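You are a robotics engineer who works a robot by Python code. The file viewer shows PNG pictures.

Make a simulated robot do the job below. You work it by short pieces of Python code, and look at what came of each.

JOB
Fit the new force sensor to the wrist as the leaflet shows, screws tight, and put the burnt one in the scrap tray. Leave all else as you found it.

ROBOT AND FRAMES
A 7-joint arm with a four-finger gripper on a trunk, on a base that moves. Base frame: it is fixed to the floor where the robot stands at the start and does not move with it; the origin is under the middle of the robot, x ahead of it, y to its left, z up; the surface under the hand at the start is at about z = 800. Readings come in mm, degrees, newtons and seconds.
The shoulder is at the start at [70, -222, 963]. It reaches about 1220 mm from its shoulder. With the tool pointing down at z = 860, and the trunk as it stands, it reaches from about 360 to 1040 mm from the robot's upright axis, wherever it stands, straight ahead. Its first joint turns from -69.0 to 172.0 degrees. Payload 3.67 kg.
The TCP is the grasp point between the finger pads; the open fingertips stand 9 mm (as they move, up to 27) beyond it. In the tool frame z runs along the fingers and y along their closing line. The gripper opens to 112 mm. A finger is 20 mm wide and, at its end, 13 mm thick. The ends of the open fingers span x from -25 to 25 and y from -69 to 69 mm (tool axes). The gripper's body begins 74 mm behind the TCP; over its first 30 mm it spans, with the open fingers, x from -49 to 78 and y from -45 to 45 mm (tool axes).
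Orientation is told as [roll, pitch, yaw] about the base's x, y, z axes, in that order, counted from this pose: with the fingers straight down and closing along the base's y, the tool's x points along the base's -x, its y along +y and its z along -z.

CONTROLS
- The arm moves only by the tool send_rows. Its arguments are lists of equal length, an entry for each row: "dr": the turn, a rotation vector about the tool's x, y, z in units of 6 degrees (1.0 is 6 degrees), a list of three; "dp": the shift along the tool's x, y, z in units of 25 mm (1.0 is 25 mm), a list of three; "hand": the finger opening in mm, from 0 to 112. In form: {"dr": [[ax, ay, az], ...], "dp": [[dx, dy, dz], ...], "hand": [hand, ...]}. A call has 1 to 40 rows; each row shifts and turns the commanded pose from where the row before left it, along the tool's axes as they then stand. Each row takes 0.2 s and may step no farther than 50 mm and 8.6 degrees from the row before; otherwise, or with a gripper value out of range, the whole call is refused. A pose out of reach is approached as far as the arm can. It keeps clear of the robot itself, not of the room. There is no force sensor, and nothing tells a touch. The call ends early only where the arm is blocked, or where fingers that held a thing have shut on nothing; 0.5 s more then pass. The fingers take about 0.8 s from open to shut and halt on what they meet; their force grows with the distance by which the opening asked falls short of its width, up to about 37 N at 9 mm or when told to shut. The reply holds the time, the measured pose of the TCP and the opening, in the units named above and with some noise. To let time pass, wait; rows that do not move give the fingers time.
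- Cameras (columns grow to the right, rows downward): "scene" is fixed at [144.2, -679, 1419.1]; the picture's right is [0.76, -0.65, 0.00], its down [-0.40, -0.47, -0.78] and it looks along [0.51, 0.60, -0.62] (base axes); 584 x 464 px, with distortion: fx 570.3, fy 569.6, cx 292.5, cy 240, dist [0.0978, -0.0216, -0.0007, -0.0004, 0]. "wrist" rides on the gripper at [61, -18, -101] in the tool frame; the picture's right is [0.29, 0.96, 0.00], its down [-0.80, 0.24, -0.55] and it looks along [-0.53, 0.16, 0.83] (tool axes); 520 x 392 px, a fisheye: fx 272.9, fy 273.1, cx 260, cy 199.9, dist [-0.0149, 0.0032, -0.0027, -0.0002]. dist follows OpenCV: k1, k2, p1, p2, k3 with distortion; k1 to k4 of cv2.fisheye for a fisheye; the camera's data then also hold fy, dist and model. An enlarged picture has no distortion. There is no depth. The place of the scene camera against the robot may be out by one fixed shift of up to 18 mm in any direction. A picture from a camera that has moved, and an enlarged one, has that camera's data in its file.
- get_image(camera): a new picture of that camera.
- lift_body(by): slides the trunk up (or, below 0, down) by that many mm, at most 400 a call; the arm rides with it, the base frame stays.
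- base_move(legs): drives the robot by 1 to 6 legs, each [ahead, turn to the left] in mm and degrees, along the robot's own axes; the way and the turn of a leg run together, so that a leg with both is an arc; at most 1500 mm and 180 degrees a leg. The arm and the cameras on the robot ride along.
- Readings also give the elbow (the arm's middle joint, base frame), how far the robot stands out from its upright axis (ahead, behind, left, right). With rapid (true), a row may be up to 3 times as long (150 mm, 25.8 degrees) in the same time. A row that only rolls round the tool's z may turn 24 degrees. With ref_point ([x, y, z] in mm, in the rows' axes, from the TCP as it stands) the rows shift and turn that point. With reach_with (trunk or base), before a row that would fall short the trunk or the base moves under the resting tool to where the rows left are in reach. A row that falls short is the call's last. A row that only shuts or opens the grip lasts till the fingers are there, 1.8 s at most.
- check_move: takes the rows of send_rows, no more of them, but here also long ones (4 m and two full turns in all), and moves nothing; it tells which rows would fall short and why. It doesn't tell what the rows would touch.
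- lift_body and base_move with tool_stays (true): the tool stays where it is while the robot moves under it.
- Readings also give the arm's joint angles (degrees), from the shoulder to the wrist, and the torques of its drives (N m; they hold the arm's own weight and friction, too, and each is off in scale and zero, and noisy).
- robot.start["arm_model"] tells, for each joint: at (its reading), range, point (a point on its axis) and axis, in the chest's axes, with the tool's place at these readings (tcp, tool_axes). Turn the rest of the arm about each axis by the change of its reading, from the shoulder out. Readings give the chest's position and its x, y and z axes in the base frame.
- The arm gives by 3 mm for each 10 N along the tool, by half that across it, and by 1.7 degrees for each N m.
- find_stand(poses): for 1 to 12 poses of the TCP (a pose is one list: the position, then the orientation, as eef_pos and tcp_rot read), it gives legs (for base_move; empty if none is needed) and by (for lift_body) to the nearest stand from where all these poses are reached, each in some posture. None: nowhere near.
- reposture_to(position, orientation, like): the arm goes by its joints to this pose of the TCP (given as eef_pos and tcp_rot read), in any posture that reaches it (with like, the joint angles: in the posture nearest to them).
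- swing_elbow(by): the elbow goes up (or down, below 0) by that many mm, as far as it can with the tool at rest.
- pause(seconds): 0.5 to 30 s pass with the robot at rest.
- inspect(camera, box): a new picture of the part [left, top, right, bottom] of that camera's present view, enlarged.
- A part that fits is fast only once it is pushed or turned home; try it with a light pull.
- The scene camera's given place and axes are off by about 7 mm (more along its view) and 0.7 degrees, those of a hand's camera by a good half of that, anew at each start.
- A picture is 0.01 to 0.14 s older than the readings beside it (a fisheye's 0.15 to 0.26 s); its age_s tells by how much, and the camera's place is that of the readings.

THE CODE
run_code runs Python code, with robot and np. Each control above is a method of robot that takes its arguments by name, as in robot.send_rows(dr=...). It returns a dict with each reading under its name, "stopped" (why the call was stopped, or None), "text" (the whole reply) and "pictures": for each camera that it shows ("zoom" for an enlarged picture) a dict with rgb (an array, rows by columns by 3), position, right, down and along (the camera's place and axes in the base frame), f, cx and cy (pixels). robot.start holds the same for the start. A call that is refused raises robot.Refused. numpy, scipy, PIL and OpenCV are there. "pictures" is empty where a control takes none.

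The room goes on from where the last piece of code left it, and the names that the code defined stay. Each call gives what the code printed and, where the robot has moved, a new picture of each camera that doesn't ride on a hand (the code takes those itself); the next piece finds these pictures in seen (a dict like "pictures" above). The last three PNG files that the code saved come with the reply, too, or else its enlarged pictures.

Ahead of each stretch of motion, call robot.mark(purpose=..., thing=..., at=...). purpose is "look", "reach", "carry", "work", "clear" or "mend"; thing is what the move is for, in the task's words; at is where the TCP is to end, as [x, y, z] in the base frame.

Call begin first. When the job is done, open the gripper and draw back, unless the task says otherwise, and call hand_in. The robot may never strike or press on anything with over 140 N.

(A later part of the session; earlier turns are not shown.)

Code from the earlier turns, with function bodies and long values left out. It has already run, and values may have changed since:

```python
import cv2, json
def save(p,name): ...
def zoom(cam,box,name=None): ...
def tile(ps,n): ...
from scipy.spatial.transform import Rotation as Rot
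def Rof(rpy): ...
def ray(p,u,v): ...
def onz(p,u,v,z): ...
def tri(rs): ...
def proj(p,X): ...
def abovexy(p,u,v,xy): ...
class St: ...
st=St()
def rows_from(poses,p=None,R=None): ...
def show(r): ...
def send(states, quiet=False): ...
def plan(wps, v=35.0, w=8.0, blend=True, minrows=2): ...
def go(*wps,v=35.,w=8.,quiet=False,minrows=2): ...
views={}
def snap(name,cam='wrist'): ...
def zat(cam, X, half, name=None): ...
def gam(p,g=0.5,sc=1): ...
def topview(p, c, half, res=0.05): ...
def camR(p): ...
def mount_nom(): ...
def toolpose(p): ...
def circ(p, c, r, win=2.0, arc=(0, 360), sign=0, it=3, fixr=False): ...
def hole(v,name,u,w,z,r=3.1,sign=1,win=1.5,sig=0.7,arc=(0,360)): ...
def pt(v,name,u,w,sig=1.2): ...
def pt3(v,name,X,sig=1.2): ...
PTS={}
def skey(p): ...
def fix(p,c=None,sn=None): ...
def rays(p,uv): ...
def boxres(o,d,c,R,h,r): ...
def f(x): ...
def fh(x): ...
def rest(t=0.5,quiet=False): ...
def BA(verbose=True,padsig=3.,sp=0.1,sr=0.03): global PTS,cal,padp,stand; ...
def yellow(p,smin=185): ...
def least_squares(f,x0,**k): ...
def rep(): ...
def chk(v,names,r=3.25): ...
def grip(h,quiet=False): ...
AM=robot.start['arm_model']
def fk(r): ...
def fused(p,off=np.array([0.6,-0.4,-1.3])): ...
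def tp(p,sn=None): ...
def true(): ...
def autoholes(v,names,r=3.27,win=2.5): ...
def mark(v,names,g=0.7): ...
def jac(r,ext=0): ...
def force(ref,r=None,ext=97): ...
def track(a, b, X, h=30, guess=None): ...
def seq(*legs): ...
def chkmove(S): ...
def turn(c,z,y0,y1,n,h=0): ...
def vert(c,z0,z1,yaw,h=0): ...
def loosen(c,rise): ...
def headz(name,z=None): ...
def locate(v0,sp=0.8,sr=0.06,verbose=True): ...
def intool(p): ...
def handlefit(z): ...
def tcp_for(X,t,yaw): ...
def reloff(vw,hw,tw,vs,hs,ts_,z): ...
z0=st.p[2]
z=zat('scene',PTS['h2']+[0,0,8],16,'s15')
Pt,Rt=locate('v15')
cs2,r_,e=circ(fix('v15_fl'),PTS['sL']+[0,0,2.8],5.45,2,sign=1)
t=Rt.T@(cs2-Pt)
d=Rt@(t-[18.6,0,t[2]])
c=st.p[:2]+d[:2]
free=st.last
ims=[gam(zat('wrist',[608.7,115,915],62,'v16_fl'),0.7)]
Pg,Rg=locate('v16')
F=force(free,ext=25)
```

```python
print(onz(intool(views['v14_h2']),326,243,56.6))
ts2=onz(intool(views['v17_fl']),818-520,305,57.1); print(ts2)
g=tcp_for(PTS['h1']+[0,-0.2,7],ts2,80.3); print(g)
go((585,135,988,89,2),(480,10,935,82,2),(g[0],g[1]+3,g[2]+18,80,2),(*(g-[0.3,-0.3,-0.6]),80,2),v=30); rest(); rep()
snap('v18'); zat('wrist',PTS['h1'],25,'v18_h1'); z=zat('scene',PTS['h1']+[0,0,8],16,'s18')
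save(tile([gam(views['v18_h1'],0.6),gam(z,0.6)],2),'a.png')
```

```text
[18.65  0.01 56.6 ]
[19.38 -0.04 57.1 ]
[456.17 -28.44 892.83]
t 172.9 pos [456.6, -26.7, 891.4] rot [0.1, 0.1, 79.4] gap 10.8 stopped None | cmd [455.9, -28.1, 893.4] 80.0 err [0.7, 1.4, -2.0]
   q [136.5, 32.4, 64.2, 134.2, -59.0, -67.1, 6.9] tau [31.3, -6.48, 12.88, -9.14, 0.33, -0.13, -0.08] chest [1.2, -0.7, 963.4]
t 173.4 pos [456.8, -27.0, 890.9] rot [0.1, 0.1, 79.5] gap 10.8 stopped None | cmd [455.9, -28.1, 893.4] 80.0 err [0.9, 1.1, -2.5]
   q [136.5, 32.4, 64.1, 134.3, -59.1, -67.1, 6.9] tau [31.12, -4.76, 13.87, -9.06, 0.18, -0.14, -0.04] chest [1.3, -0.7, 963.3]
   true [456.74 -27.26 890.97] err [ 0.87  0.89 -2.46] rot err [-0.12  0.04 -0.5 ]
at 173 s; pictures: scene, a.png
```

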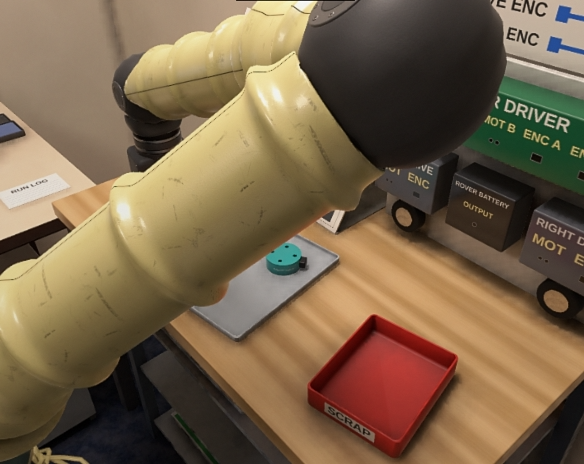

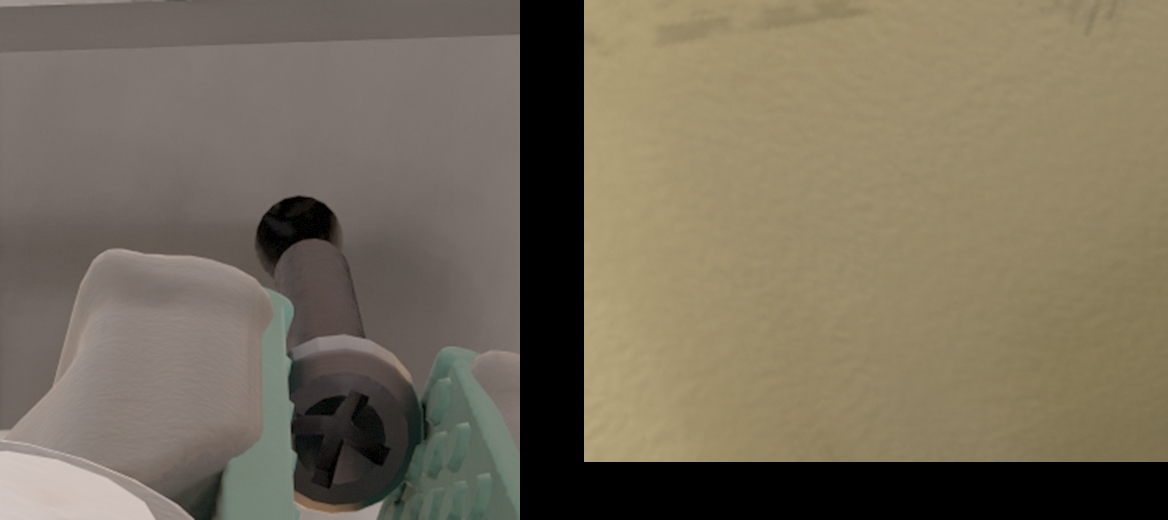

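```python
def tipoff(v,hw,tw,zh,zt,rh=3.5):
    p=fix(v); Pt,Rt=tp(v); a=np.degrees(np.arctan2(Rt[1,0],Rt[0,0]))+17
    H,r_,e=circ(p,onz(p,*hw,zh),rh,0.7,arc=(a-85,a+85),sign=1,fixr=True)
    q=intool(views[v]); t=onz(q,*tw,zt); t2,_,e2=circ(q,t,2.95,0.5,arc=(-17-85,-17+85),fixr=True)
    T=Pt+Rt@t2; print('hole',H,e,proj(p,H)[0],'tip',t,t2,e2,'need',H-T); return H-T
d=tipoff('v14_h2',(330,224),(326,243),828.73,56.6)
d=tipoff('v18_h1',(299,240),(313,278),828.73,57.1)
free=st.last; c=st.p[:2]+d[:2]; z0=st.p[2]
go((*c,z0-1,80,2),(*c,z0-9,80,2),v=3.5); rep(); F=force(free,ext=57); print(F)
ims=[gam(zat('wrist',PTS['h1'],25),0.6)]
if F[0][2]<6:
    go((*c,864.8,80,2),v=8); rep(); print(force(free,ext=57)); ims.append(gam(zat('wrist',PTS['h1'],35),0.6))
save(tile(ims,2),'a.png')
```

```text
hole [497.97 -41.06 828.73] 0.02029847036386334 [329.01 225.29] tip [18.65  0.01 56.6 ] [18.65 -0.32 56.6 ] 0.02219880892729731 need [ 1.08 -0.15 -7.27]
hole [454.36 -47.71 828.73] 0.0182507062738011 [298.37 240.59] tip [19.13 -0.   57.1 ] [19.24 -0.16 57.1 ] 0.020518320246829314 need [ 1.01 -1.39 -5.19]
t 174.6 pos [458.0, -29.8, 883.1] rot [0.1, 0.1, 79.4] gap 10.8 stopped None | cmd [456.9, -29.5, 884.4] 80.0 err [1.1, -0.3, -1.3]
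   q [136.1, 32.4, 63.3, 134.5, -60.0, -66.4, 7.0] tau [31.9, -4.45, 13.41, -8.48, 0.12, 0.07, -0.17] chest [1.3, -0.8, 963.3]
   true [458.68 -29.35 883.09] err [ 1.8   0.18 -1.35] rot err [-0.06  0.02 -0.58]
(array([-0.19, -0.53,  1.05]), np.float64(-0.13))
t 175.7 pos [456.8, -29.3, 863.0] rot [0.1, 0.1, 79.5] gap 10.8 stopped None | cmd [456.9, -29.5, 864.8] 80.0 err [-0.1, 0.2, -1.8]
   q [134.7, 31.8, 62.3, 135.3, -62.4, -64.9, 8.3] tau [31.68, -4.22, 13.75, -8.16, 0.34, -0.29, -0.21] chest [1.4, -0.8, 963.3]
   true [457.88 -28.99 863.16] err [ 1.    0.54 -1.64] rot err [-0.13  0.07 -0.47]
(array([ 0.76,  0.63, -0.41]), np.float64(-0.17))
at 176 s; pictures: scene, a.png
```

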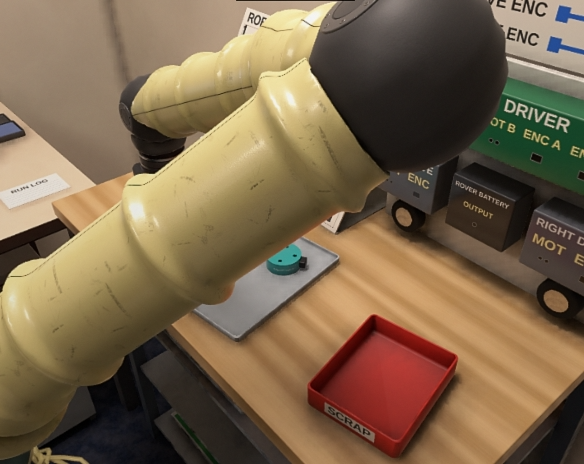

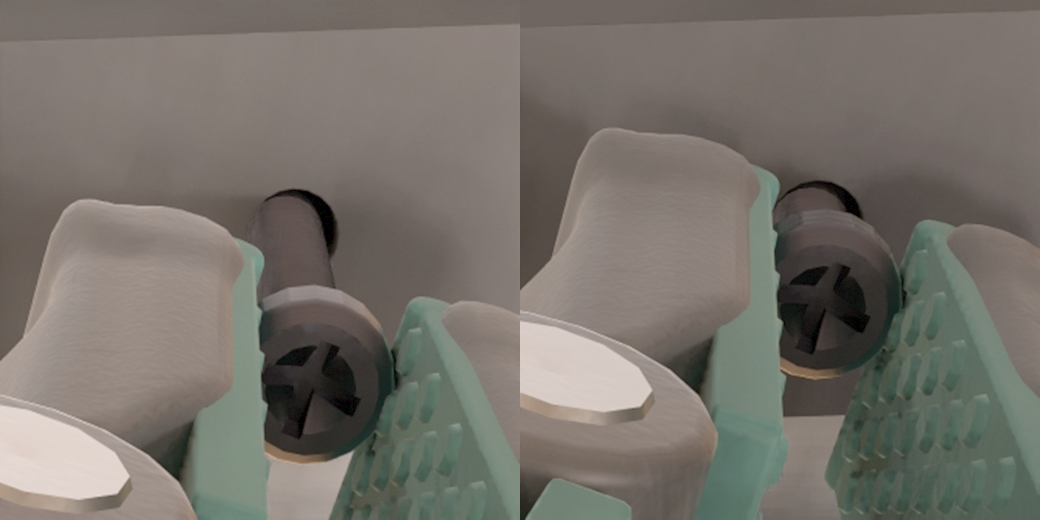

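```python
park1=(st.p.copy(),st.yaw)
robot.mark(purpose='clear',thing='screw (far)',at=[457,-29,890])
grip(21)
WC=np.array([608.75,106.72])
robot.mark(purpose='reach',thing='flange',at=[*WC,947])
go((*c,888,80,21),(475,5,935,60,28),(580,95,978,8,36),(WC[0]-1,WC[1]+0.4,974,0.6,36),v=28,w=8.4); rest(); rep()
snap('v19'); zat('wrist',[603,107,915],55,'v19_fl'); z=zat('scene',[475,-44,836],24,'s19'); zat('scene',[608,107,920],24,'s19_fl')
save(tile([mark('v19_fl',['pF2','pB2']),gam(z,0.6),views['v19'],views['s19_fl']],2),'b.png')
```

```text
t 176.3 pos [456.8, -29.5, 863.0] rot [0.1, 0.1, 79.5] gap 20.6 stopped None | cmd [456.9, -29.5, 864.8] 80.0 err [-0.1, 0.0, -1.8]
   q [134.7, 31.9, 62.3, 135.3, -62.4, -64.9, 8.3] tau [32.35, -4.38, 14.13, -8.84, 0.2, -0.05, 0.04] chest [1.3, -0.7, 963.3]
t 179.2 pos [608.0, 107.4, 972.9] rot [0.0, -0.1, 0.2] gap 35.0 stopped None | cmd [607.8, 107.1, 974.0] 0.6 err [0.2, 0.3, -1.1]
   q [143.1, 10.8, 55.2, 104.4, -39.4, -66.0, 64.9] tau [36.15, 5.88, 11.52, -13.02, 0.13, -0.01, -0.11] chest [1.4, -0.6, 963.3]
t 179.7 pos [607.7, 107.4, 972.9] rot [0.0, -0.2, 0.3] gap 35.0 stopped None | cmd [607.8, 107.1, 974.0] 0.6 err [-0.0, 0.3, -1.1]
   q [143.2, 10.9, 55.2, 104.5, -39.4, -65.9, 64.9] tau [36.06, 7.15, 11.14, -12.87, 0.05, 0.08, -0.18] chest [1.3, -0.6, 963.3]
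   true [608.03 107.69 972.94] err [ 0.28  0.57 -1.06] rot err [ 0.02 -0.17 -0.37]
at 180 s; pictures: scene, b.png
```

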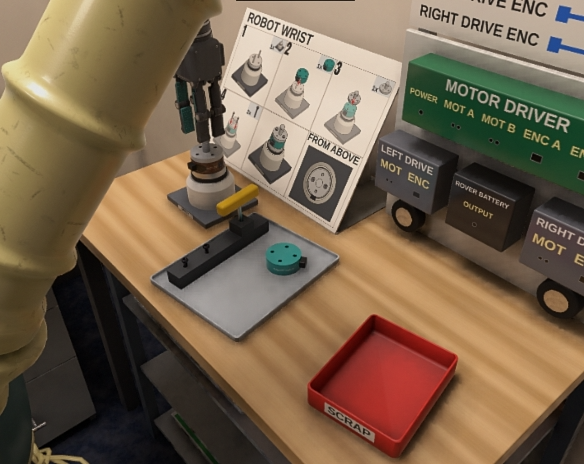

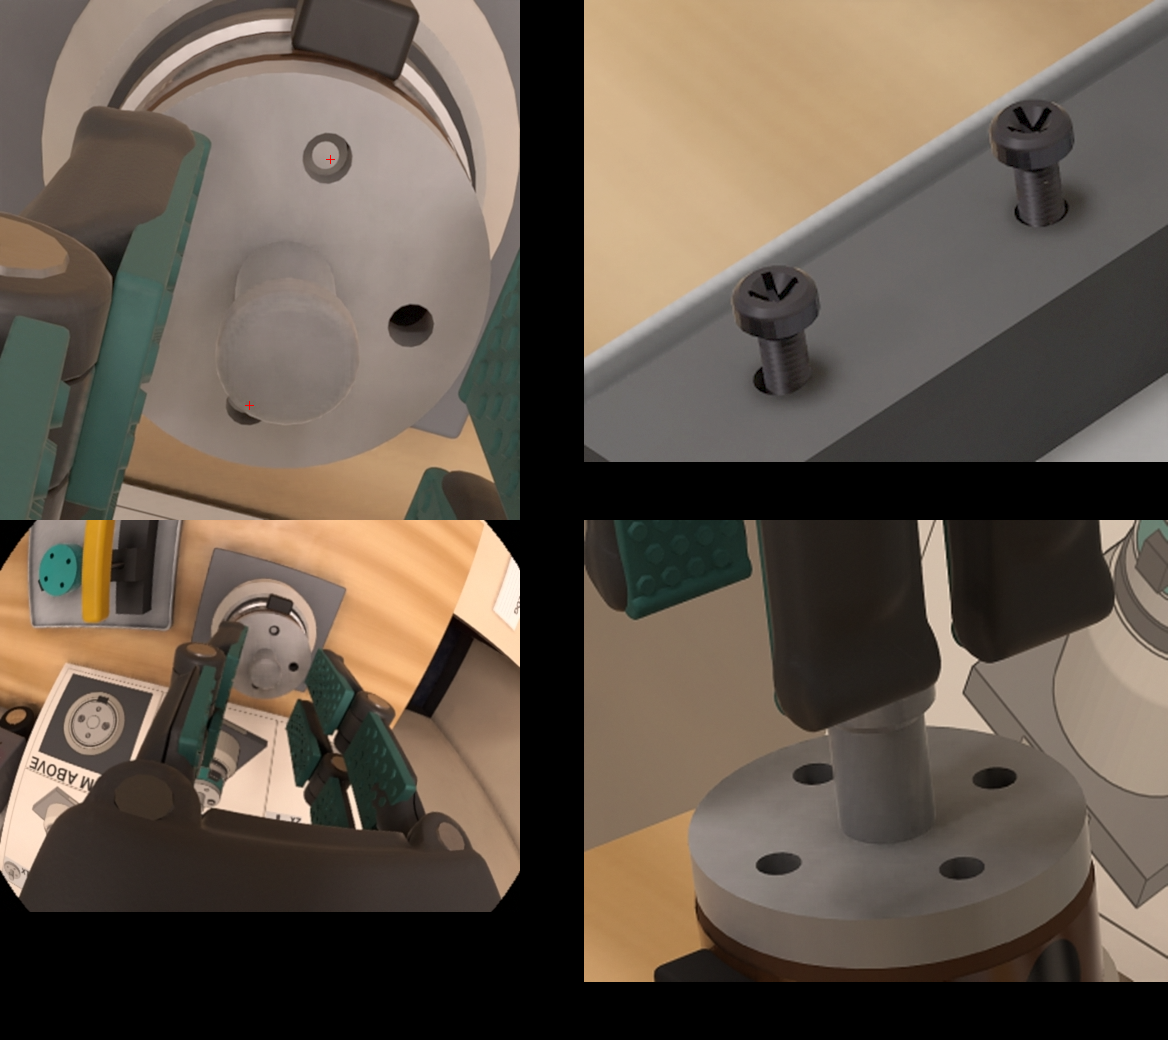

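```python
p=fix('s19_fl')
for n,X in dict(fF=[589.7,106.7],fB=[627.9,106.7],fR=[608.7,87.6]).items(): print(n,circ(p,[*X,912.45],3.3,1.2,sign=1))
p=fix('v19_fl'); Pt,Rt=tp('v19')
a=circ(p,[589.7,106.7,912.45],3.3,1.2,sign=1)[0]; b=circ(p,[608.7,125.8,912.45],3.3,1.2,sign=1)[0]; cc=circ(p,[*WC,912.45],29.1,1.5,arc=(-30,200)); print(a,b,cc,Pt)
cen=(a[:2]+[19.05,0]+b[:2]+[0,-19.05])/2; c=st.p[:2]+cen-(Pt+Rt@[0,0,12])[:2]; print(c)
go((*c,964,0.6,36),(*c,948,0.6,36),v=10); rep()
grip(0); rest(quiet=True); rep(); free=st.last
snap('v20'); ims=[gam(zat('wrist',[603,107,915],62,'v20_fl'),0.7),gam(zat('scene',[608,107,915],26),0.7)]
save(tile(ims,2),'a.png')
```

```text
fF (array([589.38, 106.85, 912.45]), np.float64(3.2676212531889997), np.float64(0.03568257744559489))
fB (array([627.37, 106.85, 912.45]), np.float64(3.246974483336351), np.float64(0.03866442473755827))
fR (array([608.37,  87.88, 912.45]), np.float64(3.2757758095496166), np.float64(0.02545953967633441))
[589.82 106.4  912.45] [608.93 125.51 912.45] (array([608.24, 106.14, 912.45]), np.float64(29.794917550127302), np.float64(0.11752385723923986)) [608.03 107.69 972.94]
[608.58 105.85]
t 180.8 pos [609.1, 105.7, 946.5] rot [0.0, -0.1, 0.3] gap 35.0 stopped None | cmd [608.6, 105.9, 948.0] 0.6 err [0.5, -0.2, -1.5]
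   q [142.3, 10.2, 53.8, 105.7, -40.3, -63.2, 65.2] tau [37.46, 6.59, 12.31, -12.07, 0.14, -0.08, 0.06] chest [1.5, -0.6, 963.3]
   true [609.45 106.57 946.54] err [ 0.87  0.71 -1.46] rot err [ 0.02 -0.15 -0.31]
t 181.6 pos [609.0, 105.7, 946.4] rot [0.0, -0.1, 0.3] gap 14.1 stopped None | cmd [608.6, 105.9, 948.0] 0.6 err [0.4, -0.2, -1.6]
   q [142.3, 10.2, 53.7, 105.7, -40.3, -63.2, 65.2] tau [36.6, 6.91, 11.7, -12.71, 0.15, -0.09, -0.14] chest [1.4, -0.6, 963.3]
   true [609.19 106.08 945.97] err [ 0.61  0.23 -2.03] rot err [-0.01 -0.12 -0.31]
at 182 s; pictures: scene, a.png
```

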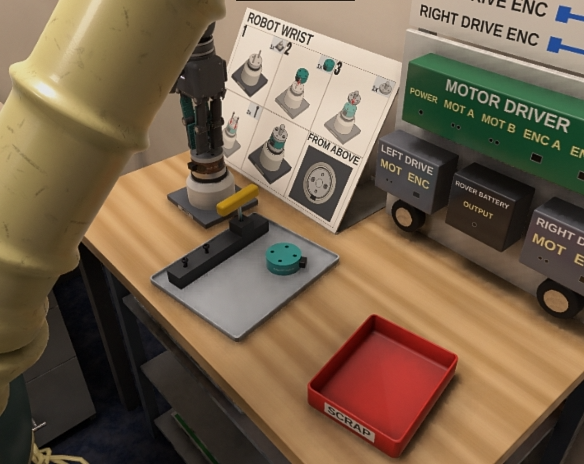

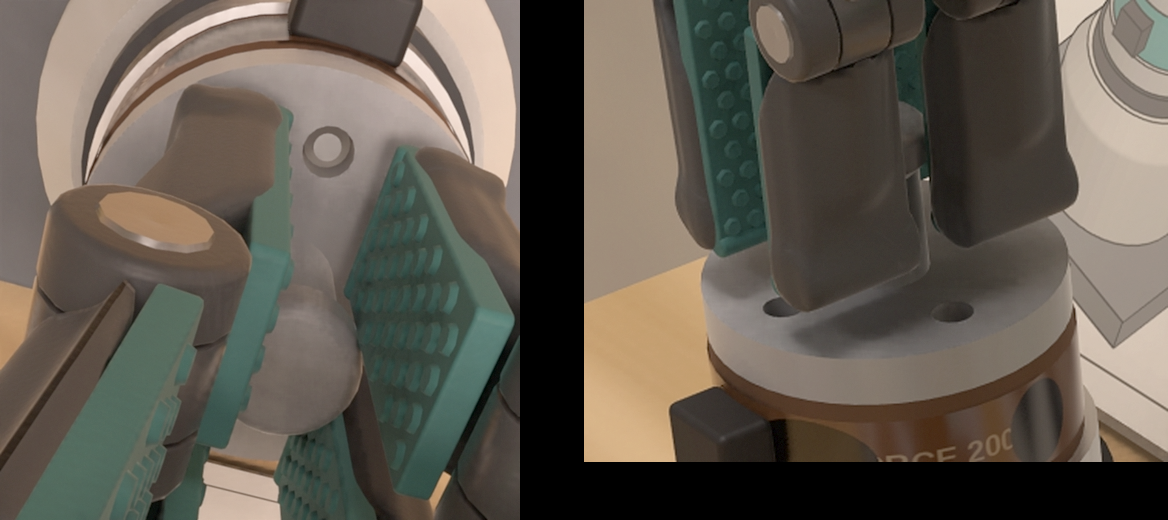

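```python
fl_grasp=(st.p.copy(),st.yaw)
robot.mark(purpose='carry',thing='flange',at=[485,-130,847])
go((*c,952,0.6,0),v=4); rep(); F=force(free,ext=40); print(F)
if F[0][2]>-8:
    go((*c,968,0.6,0),v=10); rep()
ims=[gam(zat('wrist',[603,107,935],62),0.7),gam(zat('scene',[608,107,915],26,'s21'),0.7)]
save(tile(ims,2),'a.png')
```

```text
t 182.9 pos [608.6, 106.5, 950.8] rot [0.0, -0.1, 0.3] gap 14.1 stopped None | cmd [608.6, 105.9, 952.0] 0.6 err [0.0, 0.6, -1.2]
   q [142.4, 10.3, 53.8, 105.5, -40.1, -63.5, 65.0] tau [38.08, 5.3, 11.73, -13.17, 0.22, -0.09, -0.03] chest [1.3, -0.6, 963.3]
   true [609.78 105.9  950.08] err [ 1.2   0.04 -1.92] rot err [ 0.01 -0.11 -0.35]
(array([ 0.3 , -0.63, -0.69]), np.float64(0.05))
t 183.9 pos [609.6, 105.4, 965.6] rot [0.0, -0.1, 0.2] gap 14.1 stopped None | cmd [608.6, 105.9, 968.0] 0.6 err [1.0, -0.5, -2.4]
   q [142.9, 10.9, 54.8, 104.7, -39.8, -65.4, 64.8] tau [37.18, 5.71, 12.61, -13.23, 0.08, 0.08, 0.01] chest [0.8, -0.7, 962.5]
   true [610.08 105.57 965.96] err [ 1.49 -0.29 -2.04] rot err [-0.04 -0.16 -0.33]
at 184 s; pictures: scene, a.png
```

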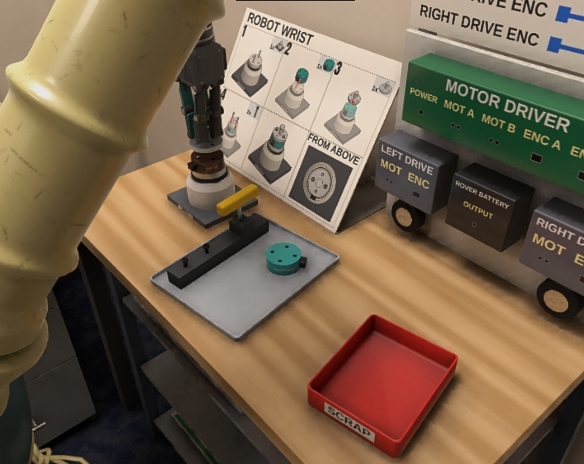

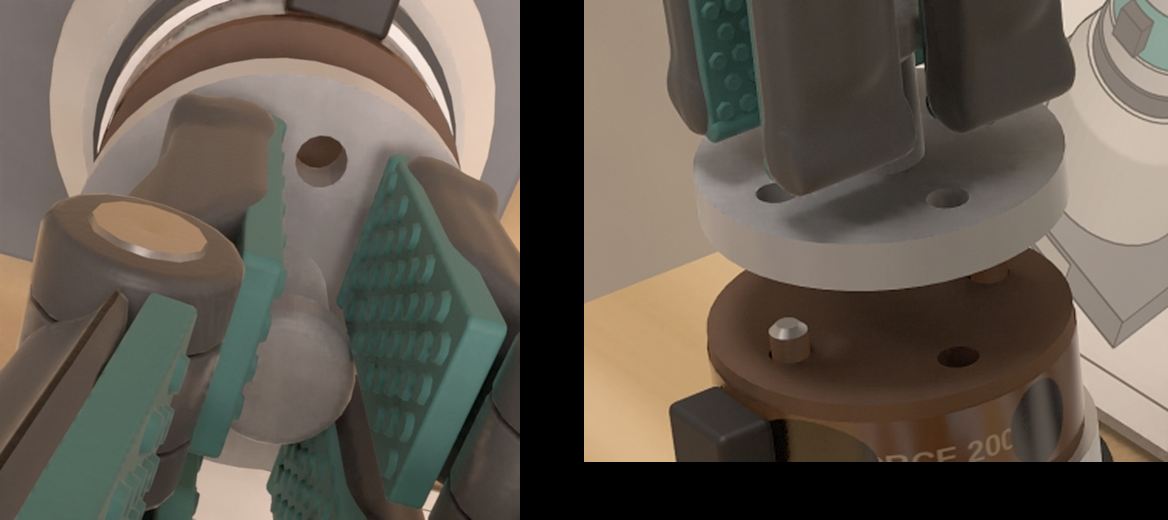

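```python
go((590,80,972,0.6,0),(520,-20,965,0.6,0),(490,-105,920,0.6,0),(485,-130,875,0.6,0),(485,-130,856,0.6,0),v=30); e=rep(); free=st.last
go((485,-130,846.4-e[2],0.6,0),v=5); rep(); print(force(free,ext=40))
snap('v22'); ims=[views['v22'],gam(zat('scene',[485,-130,820],30),0.7)]
save(tile(ims,2),'a.png')
```

```text
t 187.0 pos [481.5, -129.8, 854.7] rot [0.0, -0.1, 0.2] gap 13.7 stopped None | cmd [485.0, -130.0, 856.0] 0.6 err [-3.5, 0.2, -1.3]
   q [151.4, 33.9, 38.4, 136.9, -57.0, -54.5, 68.7] tau [27.9, -10.44, 12.3, -9.7, 0.24, -0.14, -0.09] chest [0.9, -0.8, 962.6]
   true [ 482.29 -129.4   855.21] err [-2.71  0.6  -0.79] rot err [-0.01 -0.11 -0.37]
t 188.1 pos [482.9, -129.7, 845.6] rot [0.0, -0.1, 0.3] gap 13.7 stopped None | cmd [485.0, -130.0, 847.2] 0.6 err [-2.1, 0.3, -1.6]
   q [150.7, 33.4, 37.7, 137.0, -57.9, -53.4, 69.1] tau [27.61, -11.08, 10.68, -9.14, 0.25, -0.15, -0.11] chest [0.9, -1.0, 962.6]
   true [ 483.62 -129.54  845.78] err [-1.38  0.46 -1.41] rot err [ 0.01 -0.12 -0.34]
(array([-0.1 ,  0.3 ,  3.39]), np.float64(-0.02))
at 188 s; pictures: scene, a.png
```

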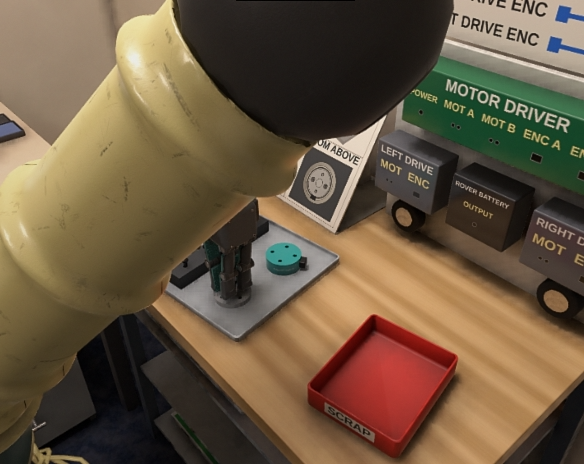

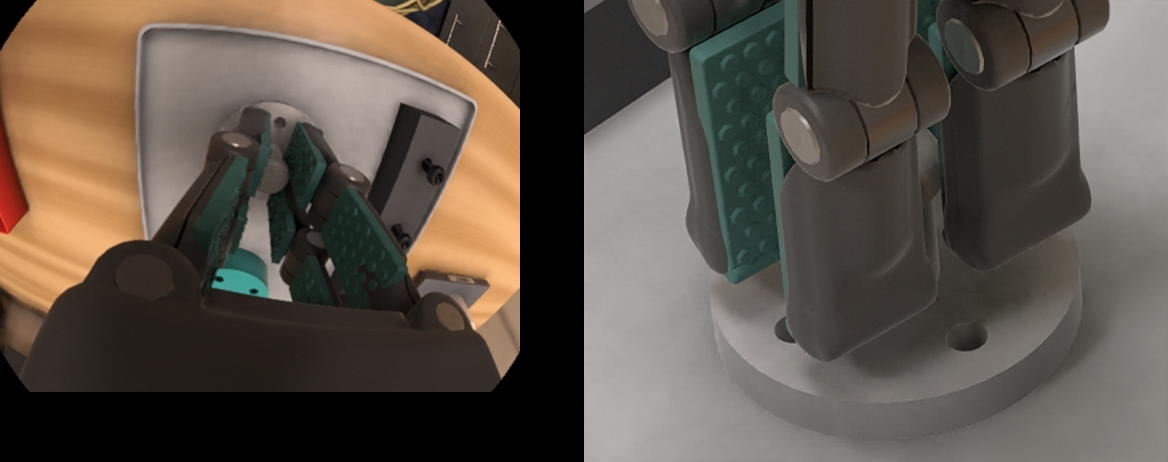

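```python
fl_park=(st.p.copy(),st.yaw); print(st.last['elbow'])
robot.mark(purpose='clear',thing='flange',at=[485,-130,880])
grip(34)
robot.mark(purpose='reach',thing='burnt force sensor',at=[*WC,909.5])
go((485,-130,878,0.6,34),(492,-100,915,0.6,45),(530,-10,950,0.6,65),(600,95,955,0.6,78),(608.1,106.5,945,0.6,78),v=32); rest(); rep(); print(st.last['elbow'])
snap('v23'); zat('wrist',[603,107,904],62,'v23_fl'); zat('scene',[608,107,900],26,'s23'); zat('scene',[484,-130,820],24,'s23_fl'); zat('wrist',[585,107,830],95,'v23_base')
save(tile([gam(views['v23_fl'],0.7),gam(views['s23'],0.7),views['v23_base'],views['s23_fl']],2),'a.png')
```

```text
[313.1, -488.9, 1338.1]
t 188.6 pos [483.1, -130.0, 845.4] rot [0.0, -0.1, 0.2] gap 33.5 stopped None | cmd [485.0, -130.0, 847.2] 0.6 err [-1.9, 0.0, -1.8]
   q [150.7, 33.4, 37.7, 137.0, -57.9, -53.4, 69.1] tau [27.94, -9.7, 11.44, -9.02, 0.26, -0.07, -0.17] chest [0.9, -0.9, 962.6]
t 191.5 pos [608.8, 107.0, 940.8] rot [0.0, 0.0, 0.2] gap 77.8 stopped None | cmd [608.1, 106.5, 945.0] 0.6 err [0.7, 0.5, -4.2]
   q [141.6, 10.2, 54.0, 105.6, -40.8, -63.3, 65.6] tau [37.94, 7.22, 11.65, -12.96, 0.15, -0.02, -0.03] chest [0.7, -0.7, 962.6]
t 192.0 pos [609.1, 106.8, 940.9] rot [0.1, -0.1, 0.2] gap 77.8 stopped None | cmd [608.1, 106.5, 945.0] 0.6 err [1.0, 0.3, -4.1]
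   q [141.7, 10.3, 54.0, 105.7, -40.8, -63.2, 65.6] tau [37.45, 6.36, 12.09, -12.98, 0.16, -0.04, -0.01] chest [1.0, -0.7, 962.6]
   true [609.63 107.16 941.63] err [ 1.53  0.66 -3.37] rot err [ 0.07 -0.04 -0.4 ]
[407.0, -283.9, 1357.2]
at 192 s; pictures: scene, a.png
```

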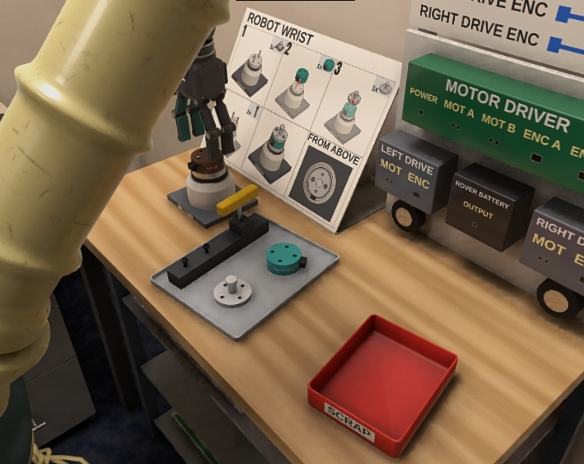

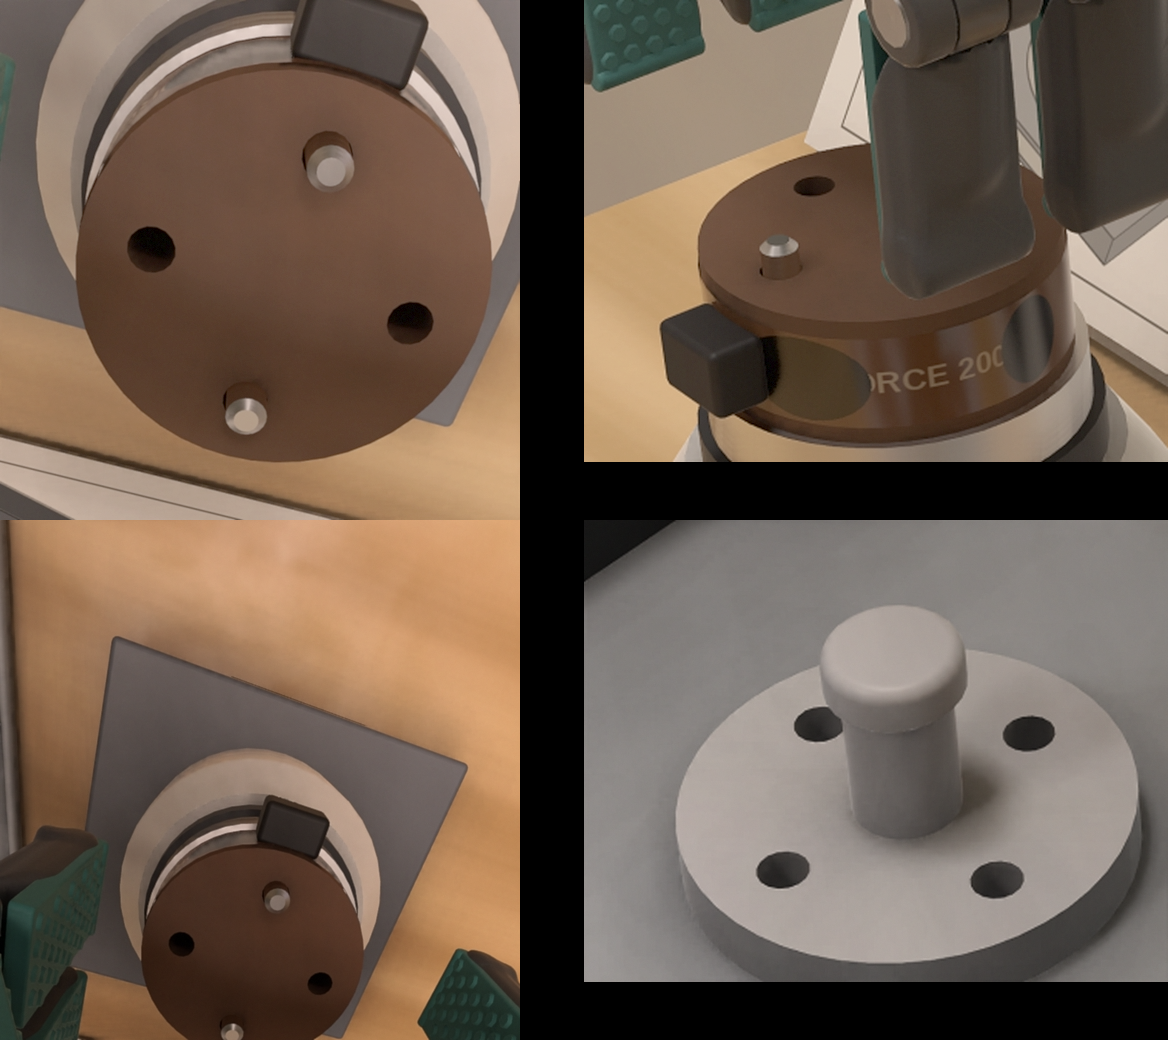

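```python
p=fix('v23_fl'); Pt,Rt=tp('v23')
a=circ(p,onz(p,151,249,904.3),3.3,1.2,sign=1); b=circ(p,onz(p,410,323,904.3),3.3,1.2,sign=1); print(a,b,np.linalg.norm(a[0]-b[0]))
print('pins',circ(p,onz(p,331,173,910.3),1.9,0.5),circ(p,onz(p,246,418,910.3),1.9,0.5),circ(p,onz(p,329,168,908.5),3,0.5))
print('pin top z',abovexy(fix('s23'),779-584,241,[589.7,106.65]))
cen=(a[0]+b[0])/2; print(cen-Pt)
q=fix('s23_fl'); FH=[circ(q,onz(q,u-584,v-520,812.8),3.3,1.2,sign=1)[0] for u,v in [(783,870),(1028,733),(997,879)]]; print(FH)
def fkq(qd):
    q=np.radians(np.array(qd)-AM['at']); R=np.eye(3); t=np.zeros(3); A=[];Pp=[]
    for a,p_,qq in zip(AM['axis'],AM['point'],q):
        a=np.array(a)/np.linalg.norm(a); A.append(R@a); Pp.append(R@np.array(p_)+t)
        Ri=Rot.from_rotvec(a*qq).as_matrix(); ti=np.array(p_)-Ri@np.array(p_); t=R@ti+t; R=R@Ri
    X=R@np.array(AM['tcp'])+t; J=np.array([np.r_[np.cross(a,X-p_)/1000,a] for a,p_ in zip(A,Pp)]).T
    return X+[0,0,963],R@np.array(AM['tool_axes']).T,J,Pp[3]+[0,0,963]
def sim(q,y0,wps):
    q=np.array(q,float); cur=np.r_[fkq(q)[0],y0]
    for w in wps:
        for s in np.linspace(0,1,80):
            g=cur+(np.array(w[:4])-cur)*s
            for _ in range(2):
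                X,R,J,E=fkq(q); q+=np.degrees(np.linalg.pinv(J)@np.r_[(g[:3]-X)/1000,Rot.from_matrix(Rof([0,0,g[3]])@R.T).as_rotvec()])
        cur=np.array(w[:4],float); print(w,np.round(q),np.round(fkq(q)[3]),'cam dist',round(np.linalg.norm(fkq(q)[3]-[136,-680,1411])))
    return q
sim(st.last['joint angles'],0,[(485,-130,846,0)]);sim(st.last['joint angles'],0,[(540,-395,900,0),(540,-395,830,0),(589,-125,830,100),(608,107,930,-22)])
S=fix(snap('S23','scene'))
for n,(u,v) in dict(A=(373,314),B=(458,355),C=(398,442),D=(307,386)).items(): print(n,onz(S,u,v,833))
save(zat('scene',[535,-400,815],85,'s_scrap'),'a.png')
```

```text
(array([608.3 ,  86.92, 904.3 ]), np.float64(3.277204012714209), np.float64(0.019883988041285106)) (array([608.38, 124.98, 904.3 ]), np.float64(3.2696232877949685), np.float64(0.02007104093580958)) 38.0580155921338
pins (array([589.4 , 106.17, 910.3 ]), np.float64(1.800359792892857), np.float64(0.018171752957302778)) (array([627.52, 106.15, 910.3 ]), np.float64(2.0749985516180285), np.float64(0.09763447296279237)) (array([589.54, 106.26, 908.5 ]), np.float64(3.023749243706548), np.float64(0.018307335095281152))
pin top z [589.85 106.56 909.3 ]
[ -1.29  -1.21 -37.33]
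[array([ 463.86, -129.03,  812.8 ]), array([ 501.87, -129.38,  812.8 ]), array([ 482.71, -148.22,  812.8 ])]
(485, -130, 846, 0) [152.  32.  36. 137. -57. -52.  68.] [ 310. -481. 1346.] cam dist 272
(540, -395, 900, 0) [167.  63.  20. 125. -65. -79.  41.] [ 159. -679. 1196.] cam dist 217
(540, -395, 830, 0) [162.  64.  17. 128. -72. -73.  43.] [ 177. -685. 1177.] cam dist 238
(589, -125, 830, 100) [134.  38.  50. 124. -66. -65. -32.] [ 393. -523. 1240.] cam dist 347
(608, 107, 930, -22) [149.   4.  45. 106. -29. -56.  78.] [ 363. -229. 1394.] cam dist 505
A [ 591.5  -317.69  833.  ]
B [ 618.77 -440.02  833.  ]
C [ 464.28 -471.46  833.  ]
D [ 438.74 -347.88  833.  ]
at 192 s; pictures: a.png
```

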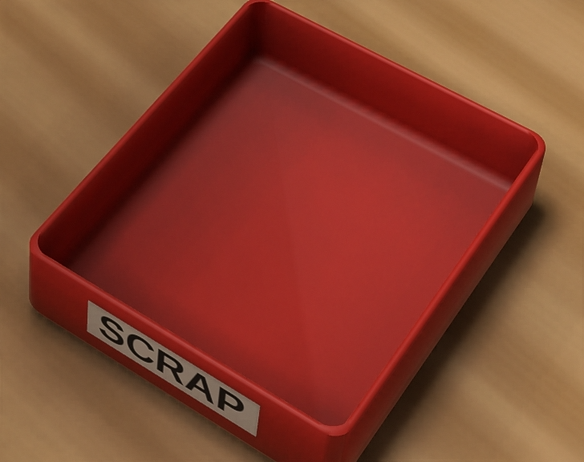

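```python
ims=[]
for v in ('v9','v14','v18','v15'):
    im=gam(views[v],0.6).copy(); p=fix(v)
    for z in range(0,1450,100):
        X=np.array([136,-680,z]); 
        if (X-p['position'])@p['along']>0:
            u,w=proj(p,X)[0]; cv2.circle(im,(int(u),int(w)),2,(255,0,0),-1)
    ims.append(im)
save(tile(ims,2),'a.png')
q=fix('s_scrap'); b=onz(q,30,305,802.5); print(b,abovexy(q,29,243,b))
sim(st.last['joint angles'],0,[(590,-60,960,35),(560,-230,930,70),(528,-394,880,101),(528,-394,830,101),(589,-125,830,100),(608,107,930,-22)])
```

```text
[ 437.54 -350.74  802.5 ] [ 437.17 -350.4   838.36]
(590, -60, 960, 35) [142.  31.  55. 117. -51. -71.  30.] [ 368. -466. 1314.] cam dist 330
(560, -230, 930, 70) [143.  54.  52. 125. -62. -81. -11.] [ 289. -623. 1213.] cam dist 256
(528, -394, 880, 101) [145.  76.  48. 128. -74. -92. -54.] [ 175. -720. 1071.] cam dist 345
(528, -394, 830, 101) [142.  77.  45. 129. -78. -89. -54.] [ 177. -723. 1057.] cam dist 359
(589, -125, 830, 100) [129.  41.  55. 124. -69. -70. -30.] [ 402. -541. 1207.] cam dist 363
(608, 107, 930, -22) [144.   8.  50. 106. -37. -60.  85.] [ 393. -264. 1370.] cam dist 490
at 192 s; pictures: a.png
```

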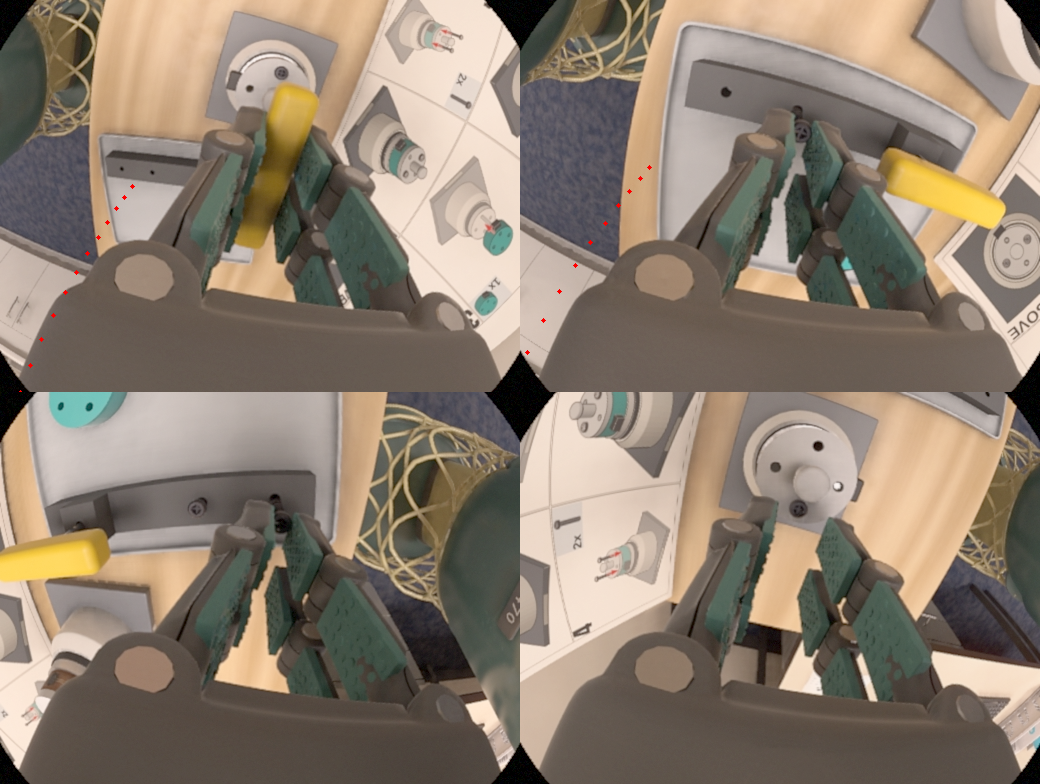

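```python
print([onz(fix('v14'),u,v,0) for u,v in [(5,213),(88,260)]])
print([onz(S,u,v,838.4) for u,v in [(373,314),(458,355),(398,442),(307,386)]])
c=st.p[:2]+(cen-Pt)[:2]
go((*c,932,0.6,78),(*c,912.3,0.6,78),v=12); rep()
grip(44); rest(quiet=True); rep(); free=st.last
snap('v24'); ims=[gam(zat('wrist',[603,107,904],85,'v24_fl'),0.7),gam(zat('scene',[608,107,900],30),0.7)]
se_grasp=(st.p.copy(),st.yaw,true())
robot.mark(purpose='carry',thing='burnt force sensor',at=[525,-397,832])
go((*c,916.3,0.6,44),v=4); rep(); F=force(free,ext=15); print(F)
if F[0][2]>-8:
    go((*c,953,0.6,44),v=10); rep(); print(force(free,ext=15))
ims+=[gam(zat('wrist',[603,107,940],85),0.7),gam(zat('scene',[608,107,910],30,'s25'),0.7)]
save(tile(ims,2),'a.png')
```

```text
[array([ -826.24, -1412.89,     0.  ]), array([  -77.96, -1455.53,     0.  ])]
[array([ 587.24, -321.07,  838.4 ]), array([ 614.26, -442.26,  838.4 ]), array([ 461.21, -473.4 ,  838.4 ]), array([ 435.91, -350.98,  838.4 ])]
t 193.2 pos [608.1, 105.9, 911.2] rot [0.0, -0.1, 0.2] gap 77.8 stopped None | cmd [606.8, 105.3, 912.3] 0.6 err [1.3, 0.6, -1.1]
   q [140.4, 9.7, 52.7, 107.4, -42.5, -60.2, 66.8] tau [37.63, 5.77, 11.37, -11.53, 0.09, 0.07, -0.11] chest [0.1, -0.1, 962.9]
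   true [607.84 105.51 911.13] err [ 1.04  0.22 -1.17] rot err [ 0.01 -0.04 -0.37]
t 194.0 pos [608.0, 106.3, 911.2] rot [0.1, -0.1, 0.2] gap 56.7 stopped None | cmd [606.8, 105.3, 912.3] 0.6 err [1.2, 1.0, -1.1]
   q [140.3, 9.7, 52.8, 107.4, -42.5, -60.1, 66.8] tau [37.93, 6.12, 10.31, -11.91, -0.13, -0.74, -0.01] chest [0.1, 0.2, 962.9]
   true [607.37 106.68 910.8 ] err [ 0.56  1.38 -1.5 ] rot err [ 0.15  0.   -0.35]
t 195.5 pos [608.2, 106.2, 913.3] rot [0.2, -0.1, 0.3] gap 56.7 stopped None | cmd [606.8, 105.3, 916.3] 0.6 err [1.4, 0.9, -3.0]
   q [140.5, 9.8, 52.8, 107.4, -42.3, -60.3, 66.7] tau [38.71, 7.8, 11.95, -12.37, 0.25, -1.03, -0.2] chest [0.4, 0.2, 962.9]
   true [607.81 106.44 912.71] err [ 1.    1.15 -3.59] rot err [ 0.16 -0.03 -0.34]
(array([ 0.93,  0.41, -3.57]), np.float64(-0.19))
t 196.7 pos [607.6, 105.0, 952.5] rot [0.1, -0.1, 0.3] gap 56.7 stopped None | cmd [606.8, 105.3, 953.0] 0.6 err [0.8, -0.3, -0.5]
   q [142.3, 10.7, 54.3, 105.7, -40.4, -63.9, 65.5] tau [37.42, 6.01, 13.17, -12.98, 0.35, -0.13, -0.07] chest [0.3, -0.0, 962.6]
   true [607.44 105.35 951.78] err [ 0.63  0.05 -1.22] rot err [ 0.08 -0.06 -0.36]
(array([-0.15, -3.51, -1.85]), np.float64(-0.06))
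at 197 s; pictures: scene, a.png
```

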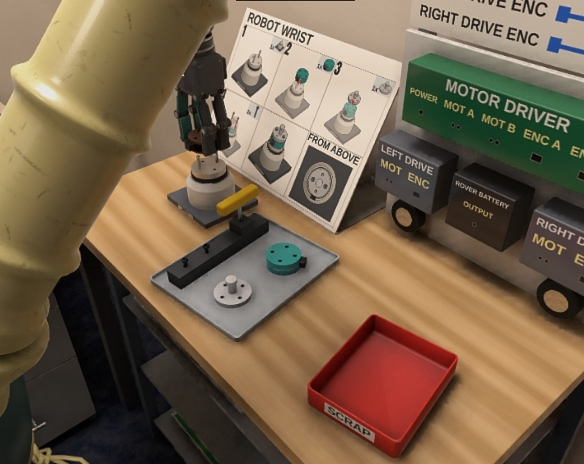

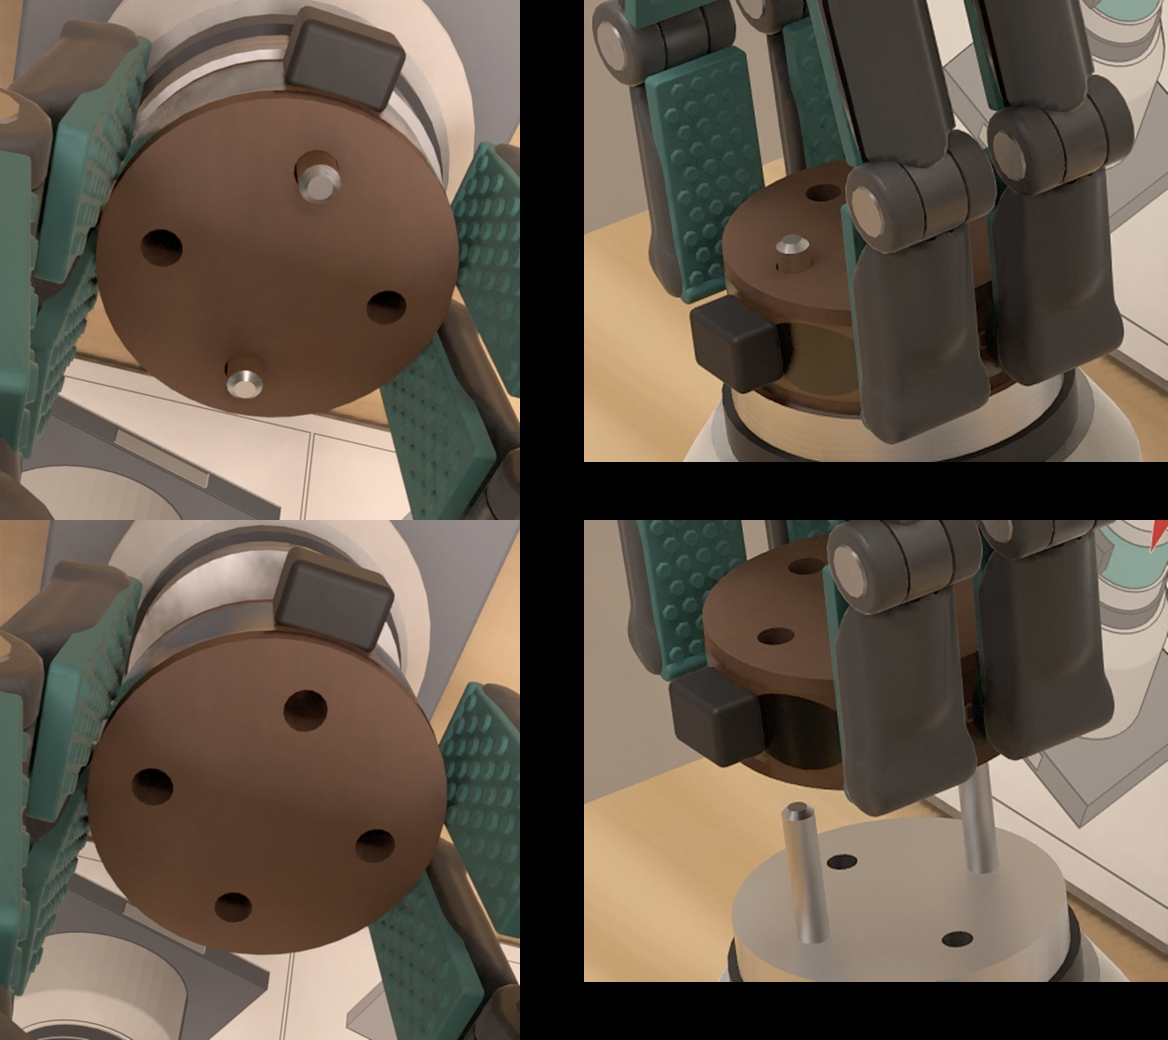

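```python
go((604,85,960,3,44),(590,-60,960,35,44),(560,-230,935,70,44),(527,-385,895,99,44),(525,-397,875,101.6,44),v=35,w=8.4); e=rep(); print(st.last['elbow'])
snap('v26'); save(views['v26'],'a.png')
```

```text
t 201.2 pos [523.1, -396.6, 872.9] rot [0.0, -0.1, 101.1] gap 56.7 stopped None | cmd [525.0, -397.0, 875.0] 101.6 err [-1.9, 0.4, -2.1]
   q [144.9, 77.3, 47.5, 128.2, -74.5, -92.5, -54.1] tau [22.44, -27.73, 16.73, -6.1, 0.35, 0.11, -0.18] chest [0.2, -0.6, 962.5]
   true [ 523.43 -396.34  873.19] err [-1.57  0.66 -1.81] rot err [ 0.2   0.05 -0.48]
[172.8, -722.9, 1066.3]
at 201 s; pictures: scene, a.png
```

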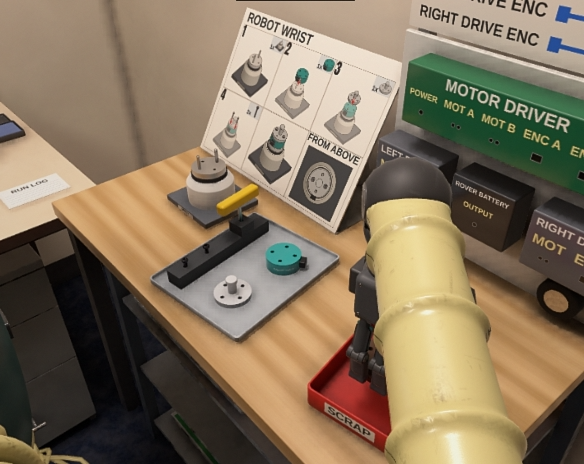

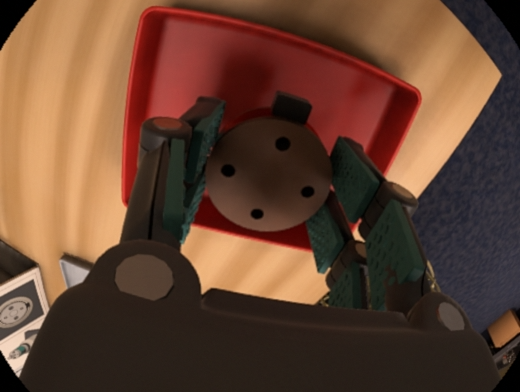

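```python
zat('scene',[608,107,895],22,'s_bare'); zat('scene',[589,-124,820],24,'s_new')
go((525,-397,843,101.6,44),v=16); e=rep(); free=st.last
go((525,-397,833.2-e[2],101.6,44),v=4); rep(); print(force(free,ext=28))
save(tile([views['s_bare'],views['s_new'],snap('v27'),zat('scene',[525,-397,815],40)],2),'a.png')
```

```text
t 203.0 pos [521.2, -396.0, 841.8] rot [0.0, -0.1, 101.1] gap 56.7 stopped None | cmd [525.0, -397.0, 843.0] 101.6 err [-3.8, 1.0, -1.2]
   q [143.2, 78.1, 45.5, 129.4, -77.4, -90.0, -53.8] tau [22.76, -27.04, 17.57, -4.7, 0.24, -0.04, -0.1] chest [0.1, -0.6, 962.5]
   true [ 521.46 -395.67  841.2 ] err [-3.54  1.33 -1.8 ] rot err [ 0.2   0.04 -0.49]
t 204.2 pos [522.7, -396.1, 833.3] rot [0.0, -0.1, 101.1] gap 56.7 stopped None | cmd [525.0, -397.0, 835.0] 101.6 err [-2.3, 0.9, -1.7]
   q [142.7, 78.2, 45.0, 129.6, -78.1, -89.4, -53.7] tau [22.53, -26.39, 18.14, -3.72, 0.26, 0.01, -0.14] chest [0.2, -0.6, 962.5]
   true [ 521.9  -395.91  833.18] err [-3.1   1.09 -1.82] rot err [ 0.17  0.06 -0.53]
(array([ 0.1 , -0.37, -0.46]), np.float64(-0.04))
at 204 s; pictures: scene, a.png
```

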